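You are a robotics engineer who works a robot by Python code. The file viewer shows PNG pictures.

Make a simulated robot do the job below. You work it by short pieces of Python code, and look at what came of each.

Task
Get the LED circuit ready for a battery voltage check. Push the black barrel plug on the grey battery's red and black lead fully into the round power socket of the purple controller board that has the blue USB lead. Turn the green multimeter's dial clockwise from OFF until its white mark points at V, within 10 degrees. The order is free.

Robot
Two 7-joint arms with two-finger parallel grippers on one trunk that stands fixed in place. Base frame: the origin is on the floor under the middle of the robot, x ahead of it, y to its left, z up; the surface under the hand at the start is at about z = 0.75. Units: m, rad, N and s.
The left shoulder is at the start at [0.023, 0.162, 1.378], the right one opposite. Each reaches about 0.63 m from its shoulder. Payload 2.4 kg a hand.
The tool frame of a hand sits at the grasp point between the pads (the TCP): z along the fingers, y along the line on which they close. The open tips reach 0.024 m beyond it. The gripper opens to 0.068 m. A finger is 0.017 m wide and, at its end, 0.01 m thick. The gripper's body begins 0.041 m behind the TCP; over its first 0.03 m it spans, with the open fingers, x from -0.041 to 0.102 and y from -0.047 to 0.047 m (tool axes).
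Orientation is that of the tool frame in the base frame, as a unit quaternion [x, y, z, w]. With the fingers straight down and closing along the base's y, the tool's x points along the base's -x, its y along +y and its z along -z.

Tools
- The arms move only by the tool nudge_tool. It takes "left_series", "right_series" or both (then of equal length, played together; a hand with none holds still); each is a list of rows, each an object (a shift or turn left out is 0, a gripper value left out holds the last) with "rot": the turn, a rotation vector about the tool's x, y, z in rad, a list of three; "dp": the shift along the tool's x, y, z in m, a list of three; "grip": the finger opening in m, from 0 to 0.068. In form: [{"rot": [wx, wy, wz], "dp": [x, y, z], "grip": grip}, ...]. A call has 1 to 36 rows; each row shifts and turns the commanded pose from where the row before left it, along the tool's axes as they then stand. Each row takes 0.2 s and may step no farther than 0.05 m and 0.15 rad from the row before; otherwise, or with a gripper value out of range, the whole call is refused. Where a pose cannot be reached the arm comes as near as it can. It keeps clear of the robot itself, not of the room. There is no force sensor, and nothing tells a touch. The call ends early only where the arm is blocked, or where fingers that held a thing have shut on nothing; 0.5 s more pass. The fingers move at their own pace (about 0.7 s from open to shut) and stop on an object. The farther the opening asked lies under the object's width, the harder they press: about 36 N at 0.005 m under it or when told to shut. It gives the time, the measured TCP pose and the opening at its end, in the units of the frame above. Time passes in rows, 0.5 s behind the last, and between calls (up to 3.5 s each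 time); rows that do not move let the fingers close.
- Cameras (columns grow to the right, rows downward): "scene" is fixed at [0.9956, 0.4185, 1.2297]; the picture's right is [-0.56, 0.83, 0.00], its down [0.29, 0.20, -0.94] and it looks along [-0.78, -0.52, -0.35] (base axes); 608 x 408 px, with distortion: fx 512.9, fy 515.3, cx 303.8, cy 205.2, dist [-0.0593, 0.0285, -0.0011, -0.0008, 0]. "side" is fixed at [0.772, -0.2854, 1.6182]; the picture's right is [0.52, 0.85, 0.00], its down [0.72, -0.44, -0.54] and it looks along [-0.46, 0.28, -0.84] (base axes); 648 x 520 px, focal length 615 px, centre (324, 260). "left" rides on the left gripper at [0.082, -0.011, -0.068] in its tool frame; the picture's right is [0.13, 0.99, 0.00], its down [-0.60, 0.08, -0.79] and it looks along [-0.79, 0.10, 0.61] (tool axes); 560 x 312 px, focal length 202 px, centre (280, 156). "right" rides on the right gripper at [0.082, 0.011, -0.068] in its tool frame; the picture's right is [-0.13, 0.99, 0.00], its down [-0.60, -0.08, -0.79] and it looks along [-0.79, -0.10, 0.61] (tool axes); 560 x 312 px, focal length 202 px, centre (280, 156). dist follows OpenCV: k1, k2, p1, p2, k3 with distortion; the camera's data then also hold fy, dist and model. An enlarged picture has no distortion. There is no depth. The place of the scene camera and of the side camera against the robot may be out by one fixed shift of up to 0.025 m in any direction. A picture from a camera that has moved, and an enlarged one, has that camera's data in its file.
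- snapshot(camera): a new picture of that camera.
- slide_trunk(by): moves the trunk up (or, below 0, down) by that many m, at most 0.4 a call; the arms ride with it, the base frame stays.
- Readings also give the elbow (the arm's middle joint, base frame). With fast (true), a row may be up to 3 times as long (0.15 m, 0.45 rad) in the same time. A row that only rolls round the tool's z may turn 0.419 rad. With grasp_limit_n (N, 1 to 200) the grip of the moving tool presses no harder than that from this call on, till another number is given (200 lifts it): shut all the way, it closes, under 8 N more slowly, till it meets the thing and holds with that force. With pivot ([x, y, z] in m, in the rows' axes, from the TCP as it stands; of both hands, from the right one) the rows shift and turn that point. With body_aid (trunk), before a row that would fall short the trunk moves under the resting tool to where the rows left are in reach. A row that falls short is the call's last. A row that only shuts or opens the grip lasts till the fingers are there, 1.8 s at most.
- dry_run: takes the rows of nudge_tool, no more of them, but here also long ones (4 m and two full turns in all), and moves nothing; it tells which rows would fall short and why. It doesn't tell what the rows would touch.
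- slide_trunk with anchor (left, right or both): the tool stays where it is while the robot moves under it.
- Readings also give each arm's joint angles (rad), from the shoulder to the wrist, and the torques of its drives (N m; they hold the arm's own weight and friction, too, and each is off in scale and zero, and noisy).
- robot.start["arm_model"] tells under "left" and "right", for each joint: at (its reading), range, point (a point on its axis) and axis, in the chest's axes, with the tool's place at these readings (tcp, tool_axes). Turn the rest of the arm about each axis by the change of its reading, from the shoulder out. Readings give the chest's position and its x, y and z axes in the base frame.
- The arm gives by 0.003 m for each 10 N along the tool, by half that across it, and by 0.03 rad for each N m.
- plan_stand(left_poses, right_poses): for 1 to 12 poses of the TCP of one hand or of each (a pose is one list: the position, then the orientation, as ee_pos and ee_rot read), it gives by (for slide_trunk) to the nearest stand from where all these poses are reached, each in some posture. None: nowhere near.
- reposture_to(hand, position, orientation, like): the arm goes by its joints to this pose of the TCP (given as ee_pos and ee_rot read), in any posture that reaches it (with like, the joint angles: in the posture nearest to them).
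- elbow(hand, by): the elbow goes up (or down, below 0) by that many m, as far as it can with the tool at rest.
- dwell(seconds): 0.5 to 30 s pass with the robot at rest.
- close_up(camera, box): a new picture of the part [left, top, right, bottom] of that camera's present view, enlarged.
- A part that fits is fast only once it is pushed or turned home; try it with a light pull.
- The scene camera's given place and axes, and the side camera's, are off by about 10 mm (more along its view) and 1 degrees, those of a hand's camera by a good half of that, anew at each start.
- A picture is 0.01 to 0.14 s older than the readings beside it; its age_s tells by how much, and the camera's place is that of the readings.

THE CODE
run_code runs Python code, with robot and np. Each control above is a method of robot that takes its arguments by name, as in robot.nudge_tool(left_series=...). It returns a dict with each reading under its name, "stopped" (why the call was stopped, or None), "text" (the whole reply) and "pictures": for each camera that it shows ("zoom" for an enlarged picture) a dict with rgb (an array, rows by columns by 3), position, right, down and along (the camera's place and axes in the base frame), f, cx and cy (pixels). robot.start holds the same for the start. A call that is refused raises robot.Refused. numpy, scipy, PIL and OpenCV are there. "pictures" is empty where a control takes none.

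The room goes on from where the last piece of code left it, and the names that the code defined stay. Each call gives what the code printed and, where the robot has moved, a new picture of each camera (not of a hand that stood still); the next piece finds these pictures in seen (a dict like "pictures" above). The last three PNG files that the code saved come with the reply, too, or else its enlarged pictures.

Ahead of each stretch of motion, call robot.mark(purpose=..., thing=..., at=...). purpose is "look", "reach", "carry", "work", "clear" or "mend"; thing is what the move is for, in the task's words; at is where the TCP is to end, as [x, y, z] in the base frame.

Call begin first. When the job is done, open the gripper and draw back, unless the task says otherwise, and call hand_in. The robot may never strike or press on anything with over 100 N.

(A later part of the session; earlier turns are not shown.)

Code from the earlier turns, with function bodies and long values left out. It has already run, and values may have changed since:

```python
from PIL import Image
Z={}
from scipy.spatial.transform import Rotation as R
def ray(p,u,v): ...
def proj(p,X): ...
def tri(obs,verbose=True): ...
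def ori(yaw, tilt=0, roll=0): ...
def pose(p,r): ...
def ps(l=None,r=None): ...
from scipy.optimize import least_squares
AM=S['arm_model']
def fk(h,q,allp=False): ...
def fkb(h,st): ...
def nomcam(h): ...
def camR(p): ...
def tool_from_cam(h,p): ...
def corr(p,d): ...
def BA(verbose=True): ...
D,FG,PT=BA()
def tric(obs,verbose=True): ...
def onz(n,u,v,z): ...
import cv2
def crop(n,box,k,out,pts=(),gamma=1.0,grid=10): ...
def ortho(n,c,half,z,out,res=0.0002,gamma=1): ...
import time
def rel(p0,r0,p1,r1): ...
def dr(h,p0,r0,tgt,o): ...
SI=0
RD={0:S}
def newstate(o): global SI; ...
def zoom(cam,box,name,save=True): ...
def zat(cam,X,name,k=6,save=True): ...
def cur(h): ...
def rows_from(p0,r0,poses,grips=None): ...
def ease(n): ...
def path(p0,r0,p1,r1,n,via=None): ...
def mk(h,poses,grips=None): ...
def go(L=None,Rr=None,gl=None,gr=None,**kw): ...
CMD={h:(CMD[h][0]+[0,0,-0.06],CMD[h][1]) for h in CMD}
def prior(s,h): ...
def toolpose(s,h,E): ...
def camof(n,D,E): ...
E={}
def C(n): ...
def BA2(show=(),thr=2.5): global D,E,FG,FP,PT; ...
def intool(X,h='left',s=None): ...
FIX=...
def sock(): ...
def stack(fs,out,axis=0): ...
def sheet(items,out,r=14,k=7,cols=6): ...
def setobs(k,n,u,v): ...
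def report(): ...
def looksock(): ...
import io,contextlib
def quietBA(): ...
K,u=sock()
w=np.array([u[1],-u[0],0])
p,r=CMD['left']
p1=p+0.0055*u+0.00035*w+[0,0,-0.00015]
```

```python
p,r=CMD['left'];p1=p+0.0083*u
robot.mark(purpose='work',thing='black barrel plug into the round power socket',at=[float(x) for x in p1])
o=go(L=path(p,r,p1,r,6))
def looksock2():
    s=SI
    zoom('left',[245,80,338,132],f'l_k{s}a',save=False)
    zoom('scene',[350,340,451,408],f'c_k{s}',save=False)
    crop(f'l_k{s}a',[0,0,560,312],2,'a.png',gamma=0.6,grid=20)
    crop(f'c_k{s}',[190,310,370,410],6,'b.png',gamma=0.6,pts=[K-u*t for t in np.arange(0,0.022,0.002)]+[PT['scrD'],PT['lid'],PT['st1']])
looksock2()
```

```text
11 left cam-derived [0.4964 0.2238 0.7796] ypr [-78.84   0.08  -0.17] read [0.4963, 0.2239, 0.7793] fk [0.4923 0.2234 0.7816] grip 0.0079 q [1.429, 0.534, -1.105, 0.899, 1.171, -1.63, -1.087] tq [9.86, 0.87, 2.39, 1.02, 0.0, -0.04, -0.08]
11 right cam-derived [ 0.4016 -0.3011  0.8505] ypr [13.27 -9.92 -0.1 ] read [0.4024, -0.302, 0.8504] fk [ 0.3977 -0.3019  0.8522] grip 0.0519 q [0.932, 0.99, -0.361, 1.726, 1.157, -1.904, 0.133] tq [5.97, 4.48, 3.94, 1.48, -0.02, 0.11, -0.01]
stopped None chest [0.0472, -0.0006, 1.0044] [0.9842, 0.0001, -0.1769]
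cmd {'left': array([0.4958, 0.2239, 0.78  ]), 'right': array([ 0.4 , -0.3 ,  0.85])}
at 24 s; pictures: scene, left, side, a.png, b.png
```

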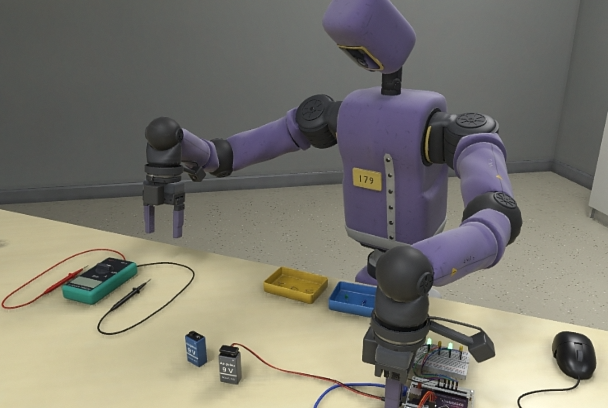

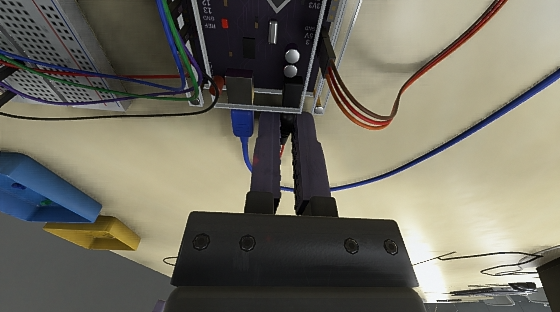

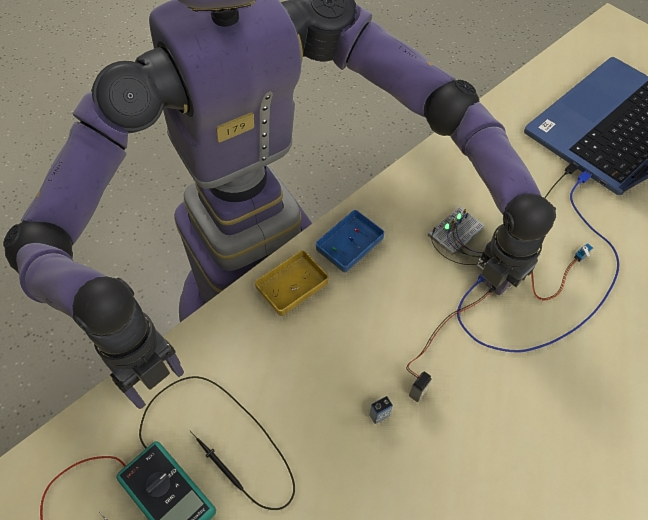

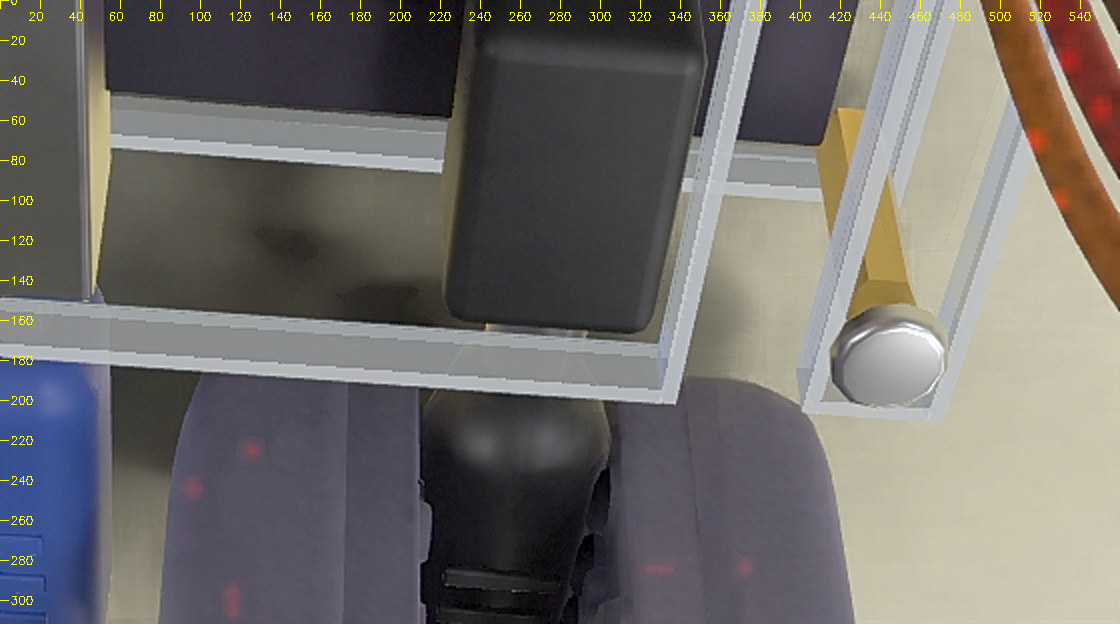

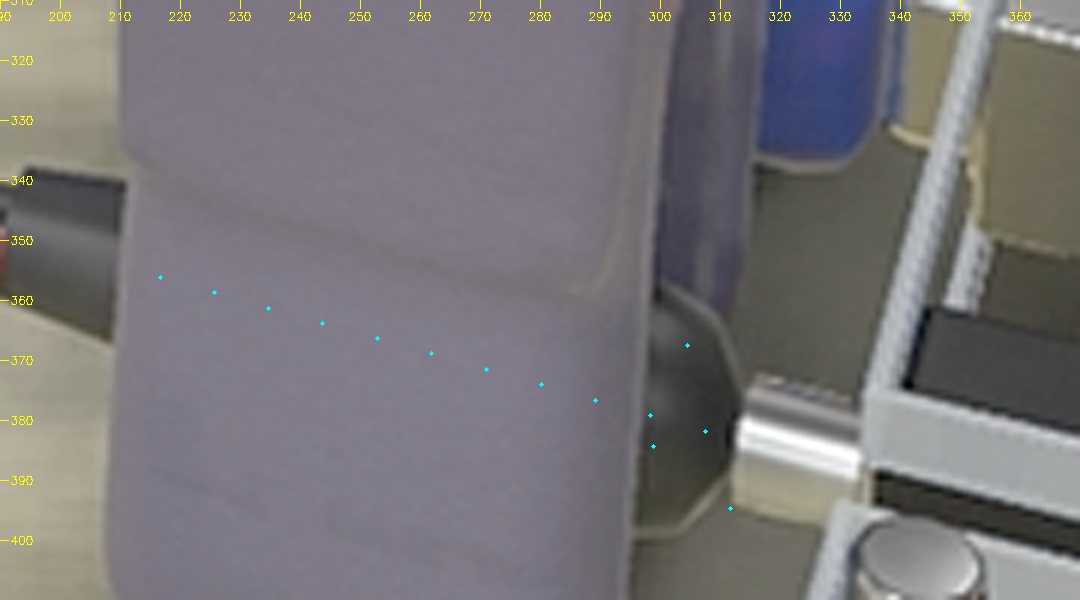

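```python
zoom('side',[415,195,523,285],'s_w11');zoom('scene',[385,325,496,400],'c_w11');zoom('left',[0,10,260,155],'l_w11')
def bc(X):d=np.array(X)-K;return np.round([d@u*1000,d@w*1000,X[2]*1000],1)
print('reset',bc(tric([('l_k7b',347,148),('s_board',235,297),('c_board',186,252)])))
print('usb sock top rear-left',bc(tric([('l_k7b',421,48),('s_board',252,309)])))
print(RD[SI]['text'])
```

```text
[0.4576 0.2377 0.7699] [0.1, 0.1, 0.1]
reset [ 11.  -34.8 769.9]
[0.4609 0.2426 0.7645] [0.2, 0.2]
usb sock top rear-left [ 15.1 -30.6 764.5]
time_s: 24.0
left_ee_pos: [0.4963, 0.2239, 0.7793]
left_ee_rot: [0.635, 0.773, 0.0, -0.002]
left_grip_width: 0.0079
left_joint angles: [1.429, 0.534, -1.105, 0.899, 1.171, -1.63, -1.087]
left_joint torques: [9.86, 0.87, 2.39, 1.02, 0.0, -0.04, -0.08]
left_elbow: [0.2744, 0.264, 0.9453]
right_ee_pos: [0.4024, -0.302, 0.8504]
right_ee_rot: [-0.115, 0.99, 0.01, 0.085]
right_grip_width: 0.0519
right_joint angles: [0.932, 0.99, -0.361, 1.726, 1.157, -1.904, 0.133]
right_joint torques: [5.97, 4.48, 3.94, 1.48, -0.02, 0.11, -0.01]
right_elbow: [0.1749, -0.3579, 0.9162]
left joints allow a turn about the tool's z of: [1.92, -4.189]
trunk travel left (down, up): [-0.217, 0.632]
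chest position: [0.0472, -0.0006, 1.0044]
chest axes: [[0.9842, 0.0001, -0.1769], [0.0, 1.0, 0.0007], [0.1769, -0.0007, 0.9842]]
at 24 s; pictures: s_w11.png, c_w11.png, l_w11.png
```

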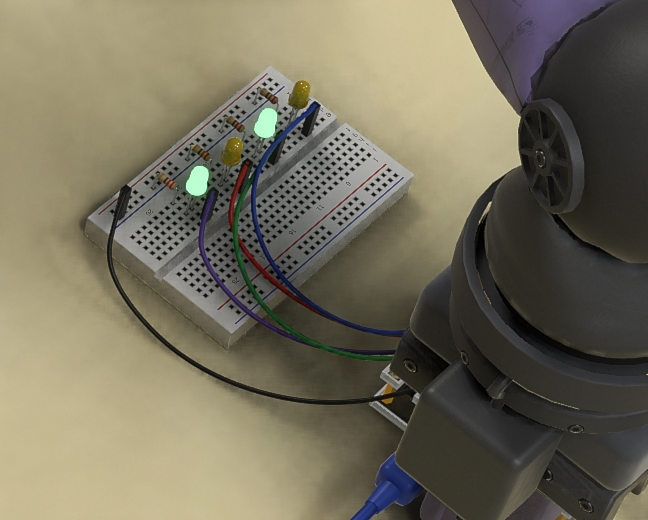

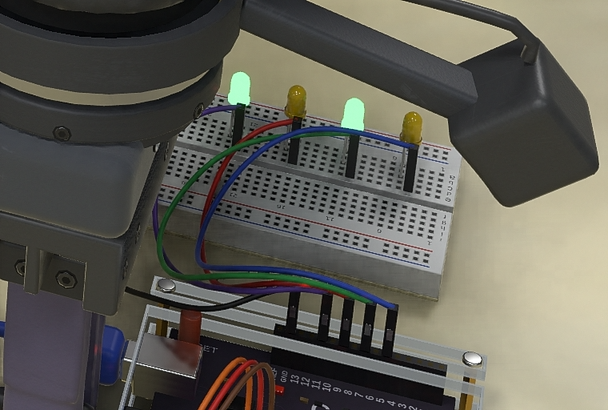

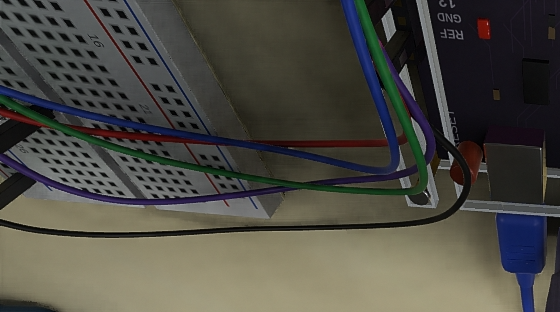

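```python
def curve(n1,p1,n2,p2):
    p2=np.array(p2,float);t=np.linspace(0,len(p2)-1,400);q=np.stack([np.interp(t,np.arange(len(p2)),p2[:,i]) for i in (0,1)],1)
    out=[];c2=C(n2)
    for a,b in p1:
        zs=np.arange(0.75,0.83,0.0005);Xs=[onz(n1,a,b,z) for z in zs]
        e=[np.min(np.linalg.norm(q-proj(c2,X),axis=1)) for X in Xs];i=int(np.argmin(e));out.append(Xs[i]);print(bc(Xs[i]),round(e[i],1))
    return np.array(out)
WB=curve('s_w11',[(122,295),(160,343),(210,373),(270,395),(330,402),(380,399),(410,391)],'l_w11',[(0,222),(50,232),(100,235),(200,233),(300,228),(400,225),(440,217),(462,200),(470,178),(462,155),(440,132)])
print()
WB2=curve('c_w11',[(130,291),(160,301),(200,308),(240,305),(275,293)],'l_w11',[(400,225),(440,217),(462,200),(470,178),(462,155),(440,132),(410,85)])
print()
WG=curve('s_w11',[(236,230),(245,275),(275,320),(320,348),(360,357),(390,358)],'l_w11',[(0,100),(60,128),(130,152),(200,170),(300,186),(380,193),(415,192),(424,180),(415,140),(395,80),(365,10)])
print('bb',bc(onz('s_w11',230,335,0.7595)),bc(onz('s_w11',88,218,0.7595)))
A1=onz('c_w11',169,285,0.768);B1=onz('c_w11',472,357,0.768);D1=onz('c_k11',343,403.5,0.768)
print(bc(A1),bc(B1),bc(D1),bc(PT['scrA']),bc(PT['scrB']),bc(PT['scrD']))
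print('usb plug',[bc(onz('l_w11',a,b,0.765)) for a,b in [(497,215),(545,217),(503,270),(543,272)]])
print('blue tray',[onz('s_0',a,b,0.77) for a,b in [(316,243),(355,210),(385,233),(345,267)]])
```

```text
[ -22.7 -119.6  756. ] 1.2
[ -24.1 -102.7  751. ] 0.4
[-21.3 -86.2 751. ] 0.9
[-16.  -68.9 753.5] 0.4
[ -8.7 -54.3 759. ] 0.1
[ -1.1 -43.9 764.5] 1.2
[ 14.4 -42.5 753.5] 0.3

[ -0.4 -43.5 765. ] 0.6
[  8.  -37.1 769.5] 0.6
[ 18.3 -32.2 774.5] 0.5
[ 27.5 -33.4 777.5] 0.4
[ 35.2 -34.8 782.5] 1.0

[  12.7 -109.   765.5] 1.3
[  5.2 -98.2 761.5] 0.8
[  1.2 -82.9 759. ] 1.1
[  2.  -67.4 761. ] 0.6
[  5.4 -56.6 765. ] 0.3
[  9.  -49.7 768.5] 0.9
bb [-12.5 -88.2 759.5] [ -11.8 -143.2  759.5]
[  8.6 -45.8 768. ] [ 81.3 -48.2 768. ] [  9.8  13.3 768. ] [  3.1 -45.6 768. ] [ 76.7 -45.7 768.1] [  3.2  13.3 767.9]
usb plug [array([  2.2, -29.4, 765. ]), array([  3. , -18.2, 765. ]), array([-16.5, -29. , 765. ]), array([-16. , -18.4, 765. ])]
blue tray [array([0.2811, 0.0177, 0.77  ]), array([0.2576, 0.1098, 0.77  ]), array([0.3238, 0.1263, 0.77  ]), array([0.3453, 0.0334, 0.77  ])]
at 24 s; pictures: none, as the robot has not moved
```

```python
def boxpts(x,y,z,st=0.003):
    g=[np.linspace(a,b,max(2,int(abs(b-a)/st)+1)) for a,b in (x,y,z)]
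    X=np.stack(np.meshgrid(*g,indexing='ij'),-1);m=np.zeros(X.shape[:3],bool)
    m[[0,-1]]=True;m[:,[0,-1]]=True;m[:,:,[0,-1]]=True
    return X[m]
def cylpts(a,b,r,st=0.004):
    a=np.array(a,float);b=np.array(b,float);d=b-a;L=np.linalg.norm(d);d/=L
    e=np.cross(d,[0.3,0.5,0.81]);e/=np.linalg.norm(e);f=np.cross(d,e)
    th=np.linspace(0,2*np.pi,max(6,int(2*np.pi*r/st)),endpoint=False)
    return np.concatenate([a+d*t+r*(np.outer(np.cos(th),e)+np.outer(np.sin(th),f)) for t in np.linspace(0,L,max(2,int(L/st)+1))])
def hand(h,g):
    s=-1 if h=='left' else 1;g=g/2;fi=[];bo=[]
    for k in (-1,1):
        fi+=[boxpts((-.0085,.0085),(k*g,k*(g+.010)),(0.002,.024),0.002),boxpts((-.0085,.0085),(k*g,k*(g+.0125)),(-.028,.002),0.002)]
        bo+=[boxpts((-.009,.009),(k*(g+.003),k*(g+.015)),(-.041,-.027))]
    bo+=[boxpts((-.014,.014),(-.036,.036),(-.062,-.041)),boxpts((-.019,.019),(-.036,.036),(-.08,-.062)),boxpts((-.041,-.014),(-.017,.017),(-.078,-.043)),
       cylpts((0,0,-.08),(0,0,-.2),.038),boxpts((.073,.111),(s*.012-.016,s*.012+.016),(-.095,-.057),0.005),cylpts((.035,s*.004,-.095),(.08,s*.011,-.083),.009)]
    return np.concatenate(fi),np.concatenate(bo)
HL=np.concatenate(hand('left',0.0079))
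def overlay(n,X,out,col=(0,255,255),k=1):
    im=cv2.resize(Z[n]['rgb'],None,fx=k,fy=k).copy();p=C(n);d=X-p['position'];z=d@p['along']
    uu=(p['cx']+p['f']*(d@p['right'])/z)*k;vv=(p['cy']+p['f']*(d@p['down'])/z)*k
    m=(uu>=0)&(vv>=0)&(uu<im.shape[1])&(vv<im.shape[0]);im[vv[m].astype(int),uu[m].astype(int)]=col
    Image.fromarray(im).save(out)
P,A=toolpose(SI,'left',E)
zoom('scene',[290,220,570,408],'c_lh11',save=False);zoom('side',[420,130,630,300],'s_lh11',save=False)
elb=np.array(RD[SI]['left_elbow']);wr=P+A@[0,0,-0.166]
LW=np.concatenate([HL@A.T+P,cylpts(wr,elb,0.04)])
overlay('c_lh11',LW,'a.png',k=2);overlay('s_lh11',LW,'b.png',k=2)
P0,A0=toolpose(0,'left',E);overlay('c_lg',np.concatenate(hand('left',0.068))@A0.T+P0,'c.png',k=2)
```

```text
at 24 s; pictures: a.png, b.png, c.png
```

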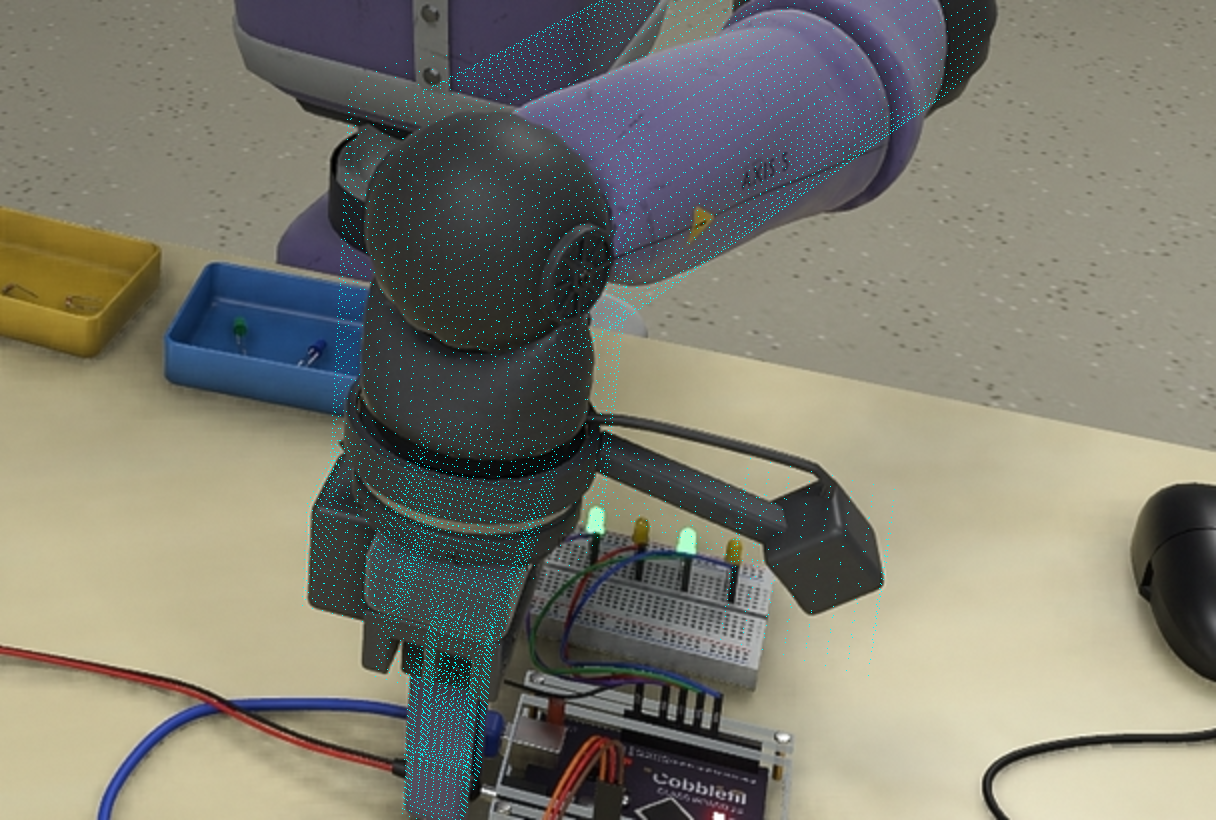

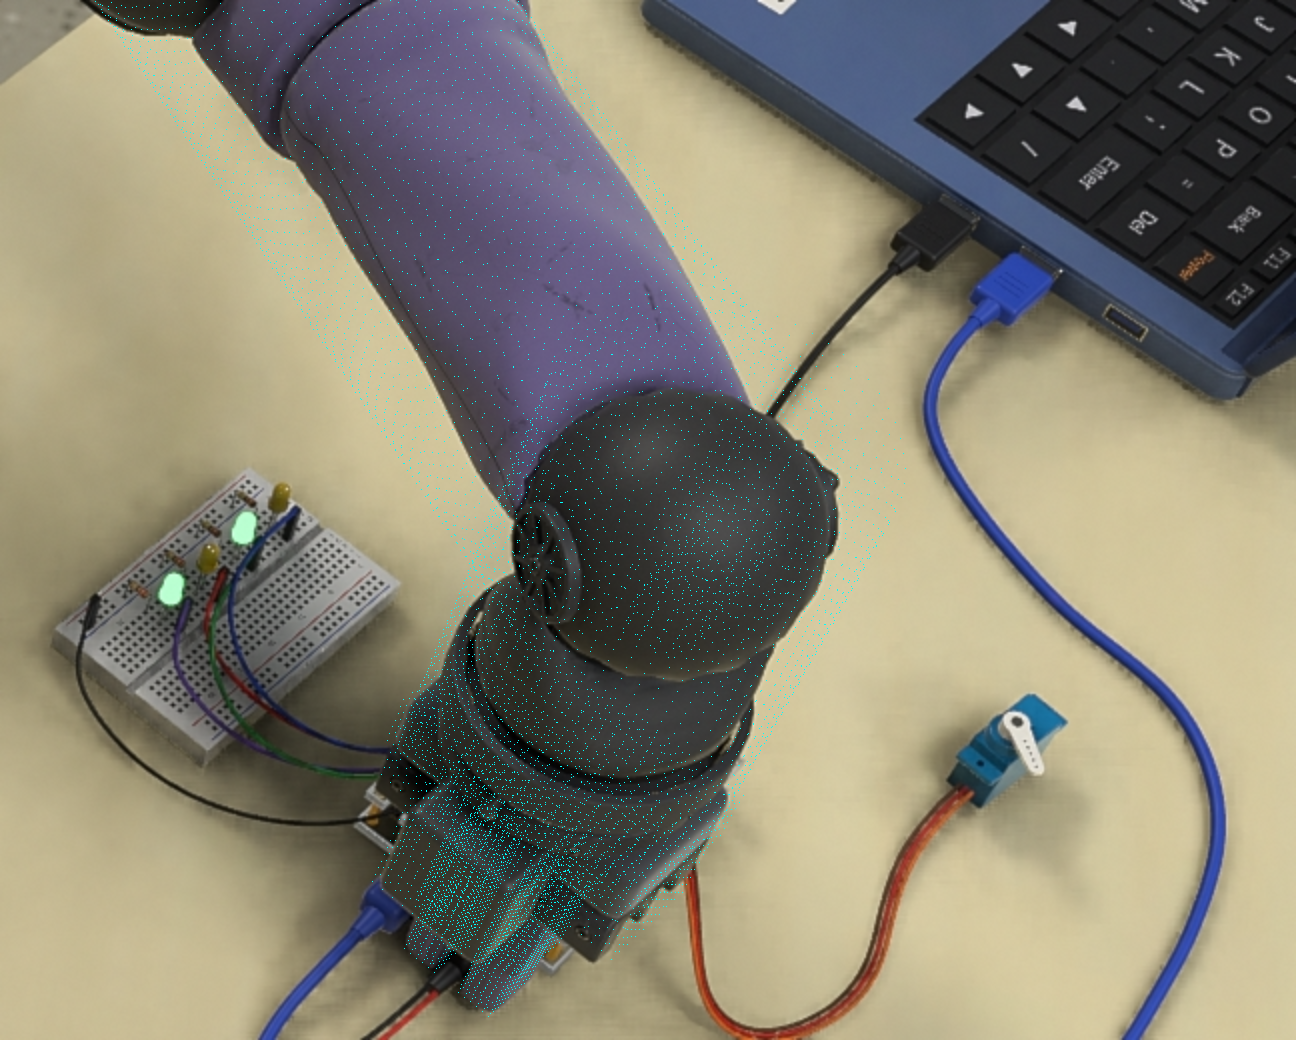

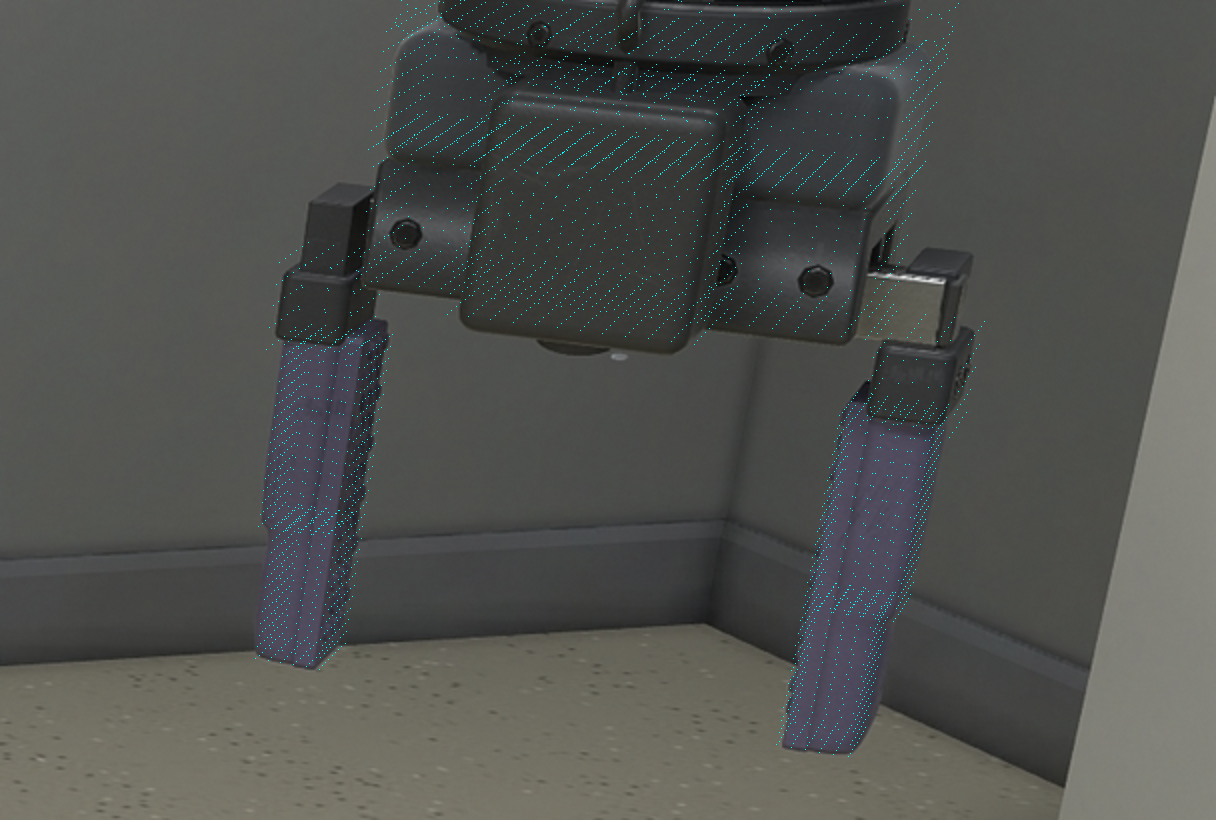

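```python
from scipy.spatial import cKDTree
def B(a,b,z):return np.array([K[0],K[1],0])+u*a/1000+w*b/1000+[0,0,z/1000]
LT=cKDTree(np.concatenate([LW,LW+0.007*u]))
def poly(Ps,st=0.002):
    return np.concatenate([np.linspace(a,b,max(2,int(np.linalg.norm(b-a)/st))) for a,b in zip(Ps[:-1],Ps[1:])])
led=[tric([('s_w11',a,b),('c_w11',c,d)],False) for a,b,c,d in [(200,168,240,73),(235,140,297,87),(268,110,354,100),(302,82,413,113)]]
print([bc(x) for x in led])
pins=[tric([('s_board',333,168),('c_board',407,248)])];print(bc(pins[0]))
env=[poly(list(WB[:6])+list(WB2)+[B(42,-38,783)]),poly(list(WG)+[B(20,-42,775),B(40,-39,783),B(68,-39,783)]),cylpts(B(17,-35,765),B(17,-35,770),0.003,0.001),
     poly([B(42,-38,783),B(70,-39,783)]),poly([B(31,7,777),B(39,7,777),B(35,15,790),B(35,30,790)])]+[cylpts(x-[0,0,0.015],x,0.003) for x in led]
env+=[np.array([B(a,b,759.5) for a in range(-12,72,3) for b in range(-143,-87,3)]),poly([B(10,-108,774),B(62,-108,774)]),poly([B(-5,-138,760),B(-5,-138,774)])]
tr=[np.array(x) for x in [[0.2811,0.0177,0.772],[0.2576,0.1098,0.772],[0.3238,0.1263,0.772],[0.3453,0.0334,0.772],[0.2811,0.0177,0.772]]];env.append(poly(tr))
ENV=np.concatenate(env);ET=cKDTree(ENV)
FR,BR=hand('right',0.0);HR=np.concatenate([FR,BR])
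def shoulder(h,st):
    Cm=np.array(st['chest axes']).T;return np.array(st['chest position'])+Cm@np.array(AM[h]['point'][1])
shR=shoulder('right',RD[SI]);print(shR)
def steady(cu,cw,az,el,ro):
    yaw=np.degrees(np.arctan2(w[1],w[0]))+az
    r=ori(yaw,90-el)*R.from_euler('z',ro,degrees=True)
    X=r.apply(FR);m=X[:,2]<X[:,2].min()+0.0007;c=X[m].mean(0);c[2]=X[:,2].min()
    return B(cu,cw,767.3)-c,r
def clear(p,r):
    X=r.apply(HR[::2])+p
    return LT.query(X,distance_upper_bound=0.05)[0].min(),min(ET.query(X,distance_upper_bound=0.03)[0].min(),r.apply(BR)[:,2].min()+p[2]-0.756),np.linalg.norm(p+r.apply([0,0,-0.166])-shR)
res=[];t0=time.time()
for cu in (20,27,34):
  for cw in (-12,-20):
    for az in (10,20,30):
      for el in (22,28,34,40):
        for ro in (-135,-110,-90,-70,-45,-20,0,45,70,90,110):
            c=clear(*steady(cu,cw,az,el,ro));res.append((cu,cw,az,el,ro)+tuple(np.round(np.array(c)*1000,1)))
res=np.array(res);print(time.time()-t0)
ok=res[(res[:,6]>3)&(res[:,7]<470)];ok=ok[np.argsort(-np.minimum(ok[:,5],ok[:,6]*2.5))]
print(ok[:40])
```

```text
[array([  11.8, -125.3,  780. ]), array([  27.1, -125.1,  779.8]), array([  42.3, -125.5,  779.7]), array([  57.5, -125.5,  779.8])]
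[0.443  0.282  0.7819] [0.2, 0.2]
[ 57.3 -40.2 781.9]
[ 0.0633 -0.1632  1.0016]
9.393532752990723
[[  27.   -12.    30.    22.  -135.     4.9    3.2  446. ]
 [  20.   -12.    20.    28.   110.     4.8    3.8  451.9]
 [  20.   -12.    20.    28.   -70.     4.8    3.4  451.9]
 [  27.   -12.    30.    28.  -110.     2.2    3.2  448.8]
 [  20.   -12.    10.    28.  -135.     2.1    3.7  463.1]
 [  20.   -12.    10.    34.   110.     1.8    3.2  468.9]
 [  20.   -12.    10.    34.  -135.     1.8    5.8  468. ]
 [  20.   -12.    10.    34.   -70.     1.7    3.2  468.9]
 [  20.   -12.    20.    28.  -135.     1.6    5.9  451.4]
 [  34.   -12.    30.    34.  -110.     1.5    3.5  459. ]
 [  20.   -12.    20.    34.    90.     1.4    4.   456. ]
 [  27.   -12.    20.    34.  -110.     1.3    3.7  459.6]
 [  27.   -12.    30.    34.  -135.     1.3    6.5  455.9]
 [  27.   -12.    30.    28.    70.     1.2    3.2  448.8]
 [  20.   -20.    30.    34.  -135.     1.2    3.8  445.7]
 [  27.   -12.    30.    28.  -135.     1.2    4.7  449.5]
 [  20.   -12.    20.    40.  -135.     1.1    9.   465.7]
 [  20.   -20.    20.    40.  -135.     1.1    3.4  459.6]
 [  27.   -12.    30.    34.  -110.     1.     5.   455. ]
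 [  27.   -20.    30.    40.  -135.     1.     3.4  458.6]
 [  20.   -20.    30.    40.  -135.     1.     4.6  454.6]
 [  34.   -12.    20.    34.  -135.     1.     3.5  465.8]
 [  27.   -12.    20.    34.  -135.     1.     4.9  461.5]
 [  20.   -12.    20.    34.   110.     1.     4.7  457.6]
 [  20.   -12.    30.    34.    90.     0.9    4.2  450.9]
 [  20.   -12.    30.    28.   -70.     0.8    3.4  445.6]
 [  20.   -12.    30.    28.   110.     0.8    4.3  445.6]
 [  20.   -12.    20.    34.  -135.     0.7    7.5  457.3]
 [  20.   -12.    30.    34.  -135.     0.7    9.3  452. ]
 [  20.   -20.    30.    34.  -110.     0.7    3.2  444.8]
 [  20.   -12.    10.    28.  -110.     0.7    3.1  460.5]
 [  20.   -20.    30.    40.    45.     0.7    4.2  454.6]
 [  27.   -12.    30.    34.    70.     0.7    5.   455. ]
 [  20.   -12.    10.    28.    70.     0.7    3.1  460.5]
 [  34.   -12.    30.    40.  -110.     0.7    5.7  467.9]
 [  34.   -12.    30.    34.    70.     0.7    3.5  459. ]
 [  20.   -12.    30.    40.  -135.     0.6   10.6  461. ]
 [  20.   -12.    30.    34.    70.     0.6    8.7  451.2]
 [  20.   -20.    30.    40.  -110.     0.6    4.1  453.7]
 [  20.   -12.    30.    34.  -110.     0.6    8.7  451.2]]
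at 24 s; pictures: none, as the robot has not moved
```

```python
def chest_at(d):
    x=0.008+0.025*d+0.214*d*d;pt=0.017+0.11*d+0.85*d*d
    return np.array([x,-0.001,1.378-d]),R.from_euler('y',pt).as_matrix()
def ik(h,p,r,d,q0,marg=0.03):
    c,Cm=chest_at(d);rg=np.array(AM[h]['range']);Rt=r.as_matrix();q0=np.clip(q0,rg[:,0]+marg+1e-3,rg[:,1]-marg-1e-3)
    def f(q):
        P,A=fk(h,q);return np.r_[(Cm@P+c-p)*1000,R.from_matrix(Cm@A@Rt.T).as_rotvec()*200,(q-q0)*0.1]
    s=least_squares(f,q0,bounds=(rg[:,0]+marg,rg[:,1]-marg));P,A,pts=fk(h,s.x,True)
    return s.x,np.linalg.norm(s.fun[:6]),Cm@pts[3]+c
def rgrasp(Gp,az,th,ph):
    ua=np.array([np.cos(np.radians(az)),np.sin(np.radians(az)),0])
    r=R.from_rotvec(-ua*np.radians(ph))*ori(az-180,-th)
    return Gp-r.apply([-0.0035,0,0.0195]),r
G11=P+A@[0,0,0.02];print(G11,chest_at(0.3735))
q0=np.array([1.5,-0.2,-1.2,0.6,1.2,-0.9,0.5])
for dx,dy,az in [(0,0,103),(-0.018,-0.002,93),(-0.033,0,85),(-0.015,-0.03,95),(-0.025,-0.03,88)]:
    for d in (0.3735,0.45,0.52,0.58):
        s=''
        for th,ph in ((40,0),(50,0),(50,10)):
            q,e,el=ik('right',*rgrasp(G11+[dx,dy+0.005,0],az,th,ph),d,q0);s+=f' | e={e:5.1f} q2={q[1]:.2f} q4={q[3]:.2f} elz={el[2]:.2f}'
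        print(dx,dy,az,d,s)
zoom('side',[385,280,515,385],'s_lead');zoom('scene',[215,300,395,408],'c_lead')
```

```text
[0.4963 0.2239 0.7595] (array([ 0.0472, -0.001 ,  1.0045]), array([[ 0.9844,  0.    ,  0.1757],
       [ 0.    ,  1.    ,  0.    ],
       [-0.1757,  0.    ,  0.9844]]))
0 0 103 0.3735  | e= 67.6 q2=-0.37 q4=0.35 elz=0.95 | e= 65.2 q2=-0.37 q4=0.28 elz=0.94 | e= 50.8 q2=-0.37 q4=0.29 elz=0.94
0 0 103 0.45  | e= 50.1 q2=-0.37 q4=0.39 elz=0.91 | e= 44.6 q2=-0.37 q4=0.32 elz=0.90 | e= 29.5 q2=-0.37 q4=0.34 elz=0.90
0 0 103 0.52  | e= 41.0 q2=-0.37 q4=0.42 elz=0.88 | e= 32.8 q2=-0.37 q4=0.34 elz=0.87 | e= 17.5 q2=-0.37 q4=0.37 elz=0.87
0 0 103 0.58  | e= 38.5 q2=-0.37 q4=0.42 elz=0.85 | e= 28.1 q2=-0.37 q4=0.35 elz=0.84 | e= 13.0 q2=-0.37 q4=0.38 elz=0.84
-0.018 -0.002 93 0.3735  | e= 41.7 q2=-0.37 q4=0.41 elz=0.95 | e= 35.7 q2=-0.37 q4=0.32 elz=0.94 | e= 22.1 q2=-0.37 q4=0.35 elz=0.94
-0.018 -0.002 93 0.45  | e= 24.4 q2=-0.37 q4=0.46 elz=0.91 | e= 14.9 q2=-0.37 q4=0.38 elz=0.90 | e=  0.9 q2=-0.37 q4=0.42 elz=0.90
-0.018 -0.002 93 0.52  | e= 16.0 q2=-0.37 q4=0.49 elz=0.88 | e=  3.6 q2=-0.37 q4=0.41 elz=0.87 | e=  0.0 q2=-0.32 q4=0.75 elz=0.83
-0.018 -0.002 93 0.58  | e= 14.5 q2=-0.37 q4=0.50 elz=0.85 | e=  0.0 q2=-0.37 q4=0.43 elz=0.84 | e=  0.0 q2=-0.31 q4=0.82 elz=0.79
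-0.033 0 85 0.3735  | e= 23.9 q2=-0.37 q4=0.48 elz=0.95 | e= 14.6 q2=-0.37 q4=0.39 elz=0.94 | e=  2.5 q2=-0.37 q4=0.44 elz=0.93
-0.033 0 85 0.45  | e=  7.3 q2=-0.37 q4=0.55 elz=0.91 | e=  0.0 q2=-0.35 q4=0.65 elz=0.87 | e=  0.0 q2=-0.31 q4=0.91 elz=0.84
-0.033 0 85 0.52  | e=  0.0 q2=-0.37 q4=0.58 elz=0.88 | e=  0.0 q2=-0.30 q4=0.88 elz=0.82 | e=  0.0 q2=-0.32 q4=1.07 elz=0.79
-0.033 0 85 0.58  | e=  0.0 q2=-0.37 q4=0.61 elz=0.85 | e=  0.0 q2=-0.31 q4=0.94 elz=0.79 | e=  0.0 q2=-0.33 q4=1.11 elz=0.76
-0.015 -0.03 95 0.3735  | e= 33.1 q2=-0.37 q4=0.30 elz=0.95 | e= 29.5 q2=-0.37 q4=0.23 elz=0.94 | e= 14.9 q2=-0.37 q4=0.23 elz=0.94
-0.015 -0.03 95 0.45  | e= 15.2 q2=-0.37 q4=0.35 elz=0.91 | e=  8.1 q2=-0.37 q4=0.25 elz=0.90 | e=  0.0 q2=-0.28 q4=0.62 elz=0.87
-0.015 -0.03 95 0.52  | e=  6.4 q2=-0.37 q4=0.38 elz=0.88 | e=  0.0 q2=-0.32 q4=0.52 elz=0.85 | e=  0.0 q2=-0.21 q4=0.88 elz=0.82
-0.015 -0.03 95 0.58  | e=  4.8 q2=-0.37 q4=0.38 elz=0.85 | e=  0.0 q2=-0.29 q4=0.65 elz=0.81 | e=  0.0 q2=-0.20 q4=0.94 elz=0.79
-0.025 -0.03 88 0.3735  | e= 17.1 q2=-0.37 q4=0.34 elz=0.95 | e= 10.8 q2=-0.37 q4=0.25 elz=0.94 | e=  0.0 q2=-0.32 q4=0.48 elz=0.92
-0.025 -0.03 88 0.45  | e=  0.0 q2=-0.37 q4=0.43 elz=0.90 | e=  0.0 q2=-0.25 q4=0.71 elz=0.86 | e=  0.0 q2=-0.19 q4=0.96 elz=0.84
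-0.025 -0.03 88 0.52  | e=  0.0 q2=-0.31 q4=0.71 elz=0.85 | e=  0.0 q2=-0.20 q4=0.93 elz=0.81 | e=  0.0 q2=-0.19 q4=1.13 elz=0.79
-0.025 -0.03 88 0.58  | e=  0.0 q2=-0.31 q4=0.74 elz=0.82 | e=  0.0 q2=-0.20 q4=0.99 elz=0.78 | e=  0.0 q2=-0.20 q4=1.17 elz=0.76
at 24 s; pictures: s_lead.png, c_lead.png
```

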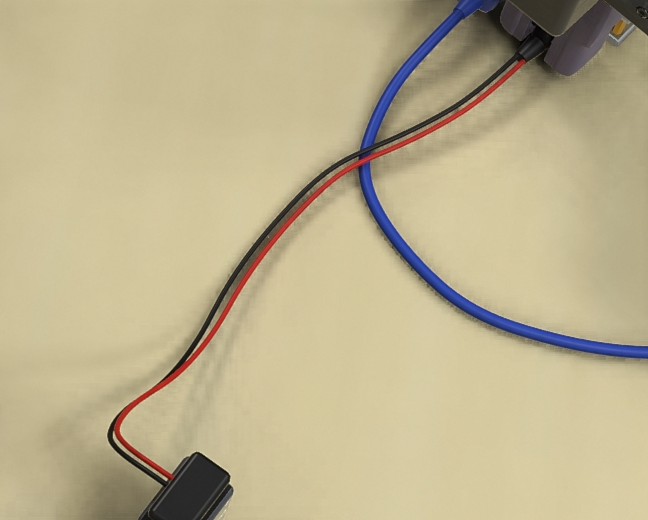

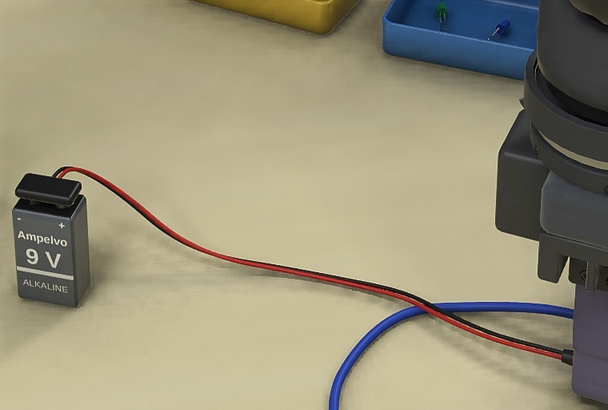

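```python
LD=curve('s_lead',[(172,477),(145,460),(124,443),(117,428),(128,410),(160,387),(190,362),(212,332),(240,285),(275,238),(315,193),(360,163),(410,141),(460,113),(500,82),(524,61)],'c_lead',[(58,177),(66,170),(78,170),(95,179),(130,204),(165,231),(200,249),(240,262),(300,274),(360,286),(405,297),(440,316),(480,333),(520,346),(562,357)])
print(LD[0],LD[-1],'len',np.linalg.norm(np.diff(LD,axis=0),axis=1).sum(),'dist',np.linalg.norm(LD[0]-LD[-1]))
zoom('side',[540,135,648,225],'s_lap')
crop('c_board',[60,240,200,400],6,'a.png',gamma=0.7)
```

```text
[-230.    27.1  801. ] 1.7
[-230.9   18.   798.5] 0.5
[-228.9    9.2  792. ] 0.2
[-223.8    3.1  784. ] 0.4
[-213.7   -0.4  775. ] 0.3
[-197.6   -0.7  766. ] 0.4
[-183.1   -0.9  761.5] 0.5
[-169.1   -3.8  757.5] 0.5
[-149.1   -9.3  753.5] 0.6
[-128.7  -12.7  753. ] 0.6
[-107.4  -14.6  752.5] 0.5
[-90.1 -11.4 755. ] 0.3
[-73.3  -5.4 756.5] 0.4
[-54.7  -0.7 758. ] 0.1
[-37.1   1.  759. ] 0.0
[-26.    1.5 760. ] 0.6
[0.5659 0.0137 0.801 ] [0.5004 0.2087 0.76  ] len 0.24131523475626052 dist 0.20969278946683043
at 24 s; pictures: s_lap.png, a.png
```

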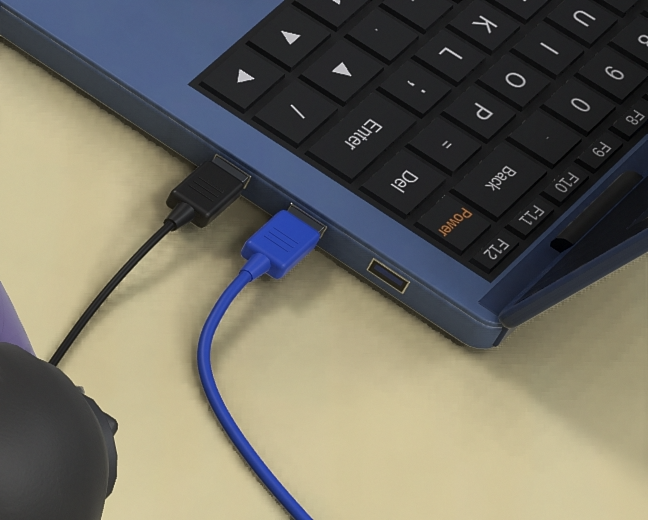

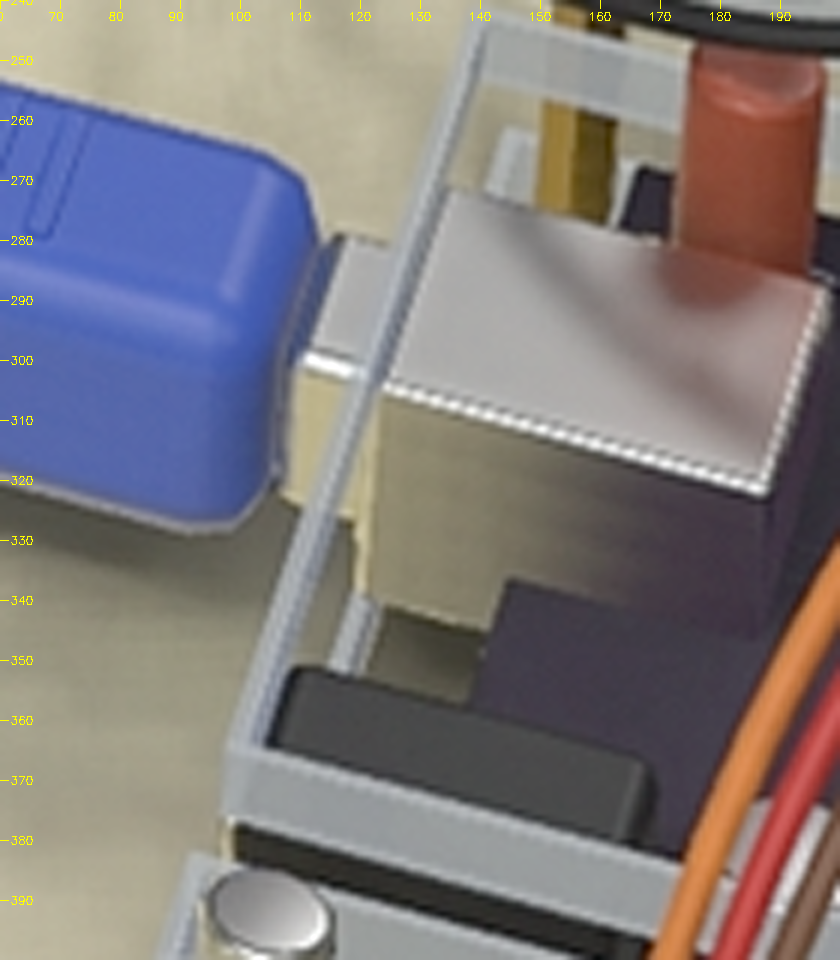

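```python
zoom('side',[105,430,213,520],'s_mm11',save=False);zoom('scene',[50,245,151,313],'c_mm11',save=False)
print({k:PT[k] for k in ('V','mk','lcd1','lcd2','pan1','pan2')})
zf=np.mean([PT[k][2] for k in ('V','lcd1','lcd2','pan1','pan2')]);zk=PT['mk'][2];print(zf,zk)
cc=[0.503,-0.357]
a=ortho('s_mm11',cc,0.036,zf,None,res=0.00012,gamma=0.6);b=ortho('s_mm11',cc,0.036,zk,None,res=0.00012,gamma=0.6)
c=ortho('c_mm11',cc,0.036,zk,None,res=0.00012,gamma=0.6);d=ortho('r_mm2',cc,0.036,zk,None,res=0.00012,gamma=0.6)
im=np.vstack([np.hstack([a,b]),np.hstack([c,d])]).copy()
for x in (300,900):
    for y in (300,900):cv2.drawMarker(im,(x,y),(255,0,0),cv2.MARKER_CROSS,14,1)
Image.fromarray(im).save('a.png')
crop('c_mm11',[250,90,420,210],6,'b.png',gamma=0.55)
zoom('side',[505,230,613,320],'s_servo')
```

```text
{'V': array([ 0.5168, -0.3359,  0.7775]), 'mk': array([ 0.5006, -0.346 ,  0.7896]), 'lcd1': array([ 0.532, -0.322,  0.778]), 'lcd2': array([ 0.5552, -0.3164,  0.7779]), 'pan1': array([ 0.4521, -0.3391,  0.7778]), 'pan2': array([ 0.4656, -0.3953,  0.7777])}
0.7777804135703138 0.7895740642446892
at 24 s; pictures: a.png, b.png, s_servo.png
```

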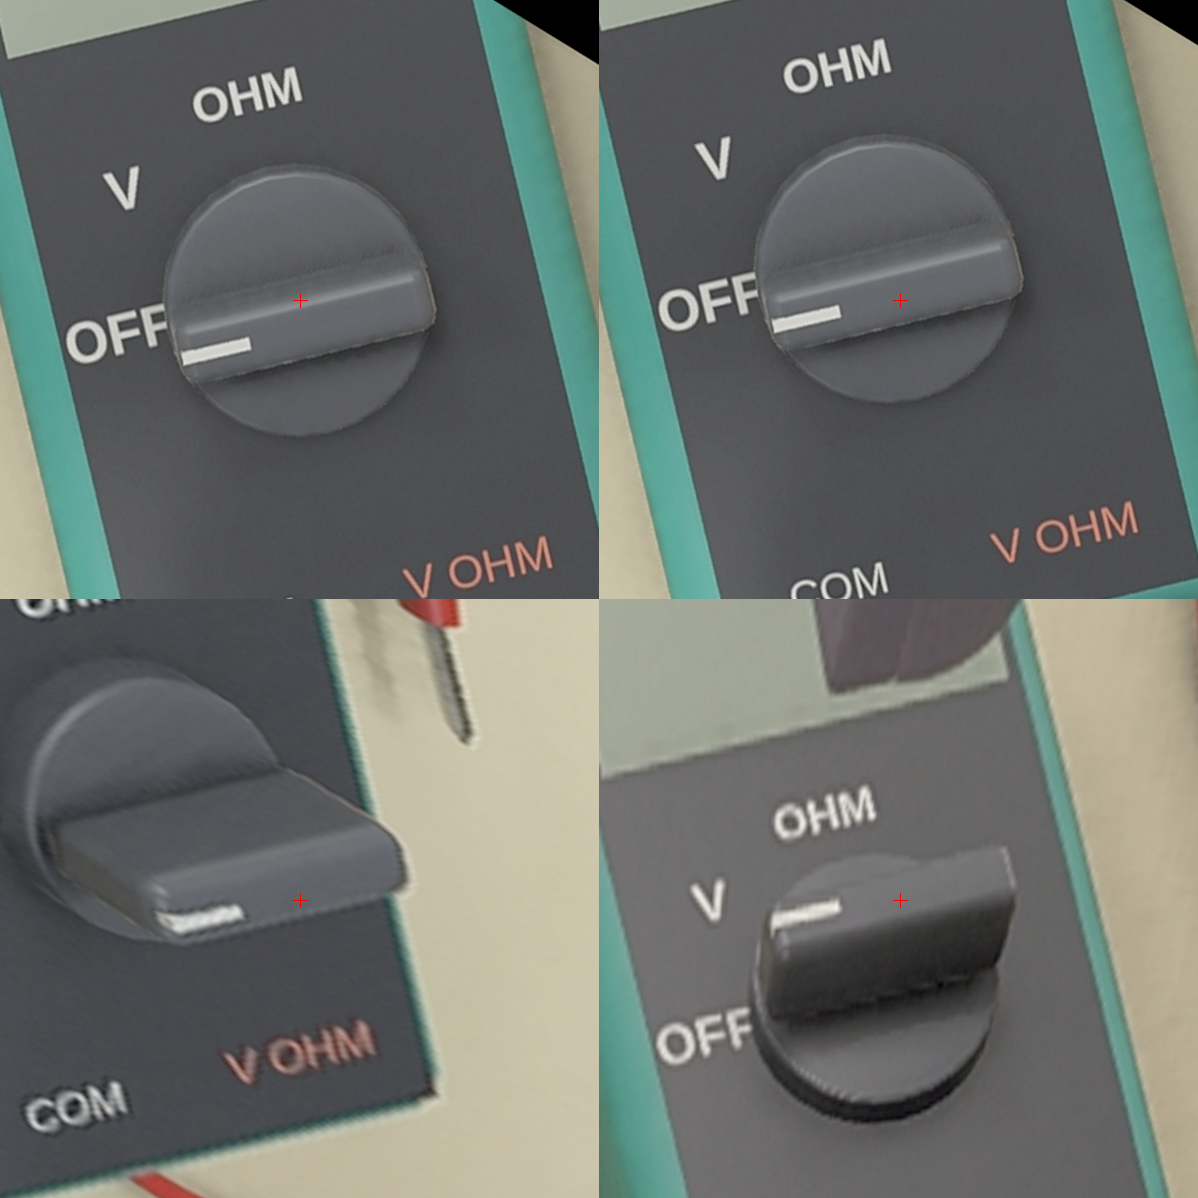

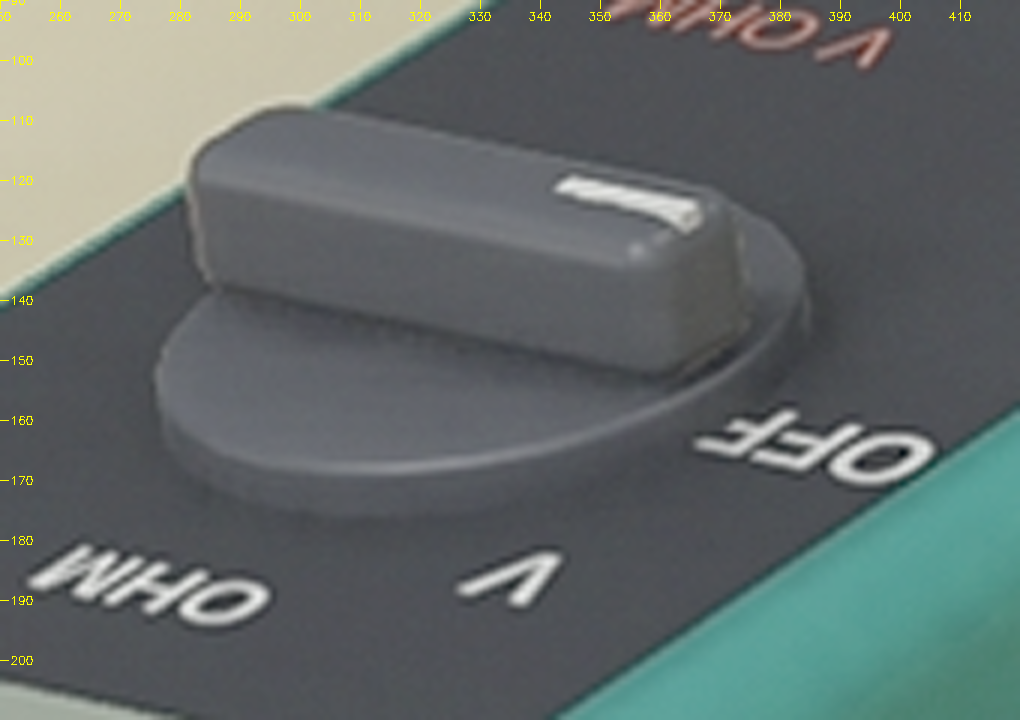

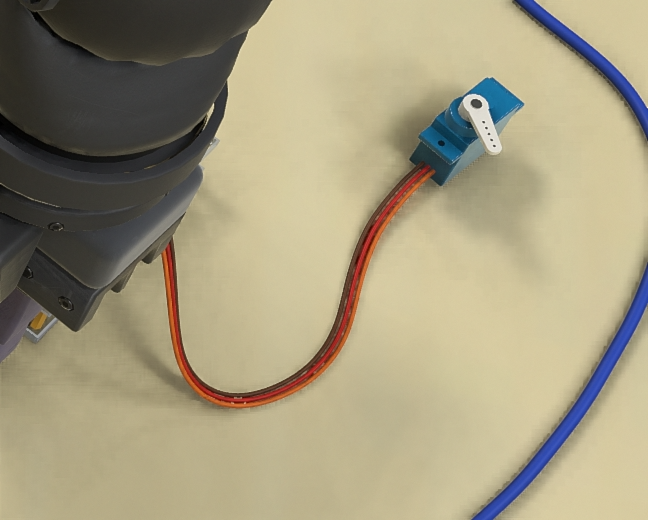

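```python
DC=np.array([0.5034,-0.3567,0.782]);TILT=18
def dialpose(yaw,dz=0):
    r=ori(yaw,TILT);f=np.array([np.cos(np.radians(yaw)),np.sin(np.radians(yaw)),0])
    return DC-0.0055*f-r.apply([0.0085,0,0.024])+[0,0,dz],r
offR=np.array([0.0018,-0.0014,0.0])
pp,rr=dialpose(13.5,0.013)
print(pp,robot.dry_run(right_series=mk('right',[(pp,rr),dialpose(13.5),dialpose(-9),dialpose(-33),dialpose(-33,0.03)]))['text'])
robot.mark(purpose='reach',thing="green multimeter's dial",at=[float(x) for x in dialpose(13.5)[0]])
o=go(Rr=path(*CMD['right'],pp-offR,rr,11,via=[pp+[-0.012,0.004,0.028]]),gr=[0.046]+[None]*10)
zoom('right',[215,70,355,148],'r_d12',save=False)
crop('r_d12',[0,0,560,312],2,'a.png',gamma=0.6,grid=20,pts=[PT[k] for k in ('V','mk','lcd1','lcd2','pan1','pan2')]+[[0.5034,-0.3567,zk]])
zoom('scene',[50,235,151,303],'c_d12',save=False);crop('c_d12',[220,100,460,270],4,'b.png',gamma=0.6,grid=20)
```

```text
[ 0.4987 -0.3578  0.8205] every row is in reach
12 left cam-derived [0.4967 0.2237 0.7795] ypr [-78.86   0.11  -0.18] read [0.4965, 0.2238, 0.7791] fk [0.4925 0.2243 0.7815] grip 0.0079 q [1.429, 0.538, -1.103, 0.906, 1.171, -1.634, -1.084] tq [9.7, 0.13, 2.35, 1.23, 0.01, 0.02, -0.06]
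12 right cam-derived [ 0.5001 -0.3586  0.8211] ypr [ 13.63 -17.97   0.18] read [0.5, -0.3582, 0.8215] fk [ 0.4965 -0.3585  0.8242] grip 0.0459 q [1.272, 0.777, -0.546, 0.915, 0.986, -1.553, -0.363] tq [8.06, 2.72, 3.02, 2.4, 0.14, 0.29, -0.02]
stopped None chest [0.0481, -0.0003, 1.0038] [0.984, 0.0002, -0.1781]
cmd {'left': array([0.4958, 0.2239, 0.78  ]), 'right': array([ 0.4969, -0.3564,  0.8205])}
at 26 s; pictures: scene, right, side, a.png, b.png
```

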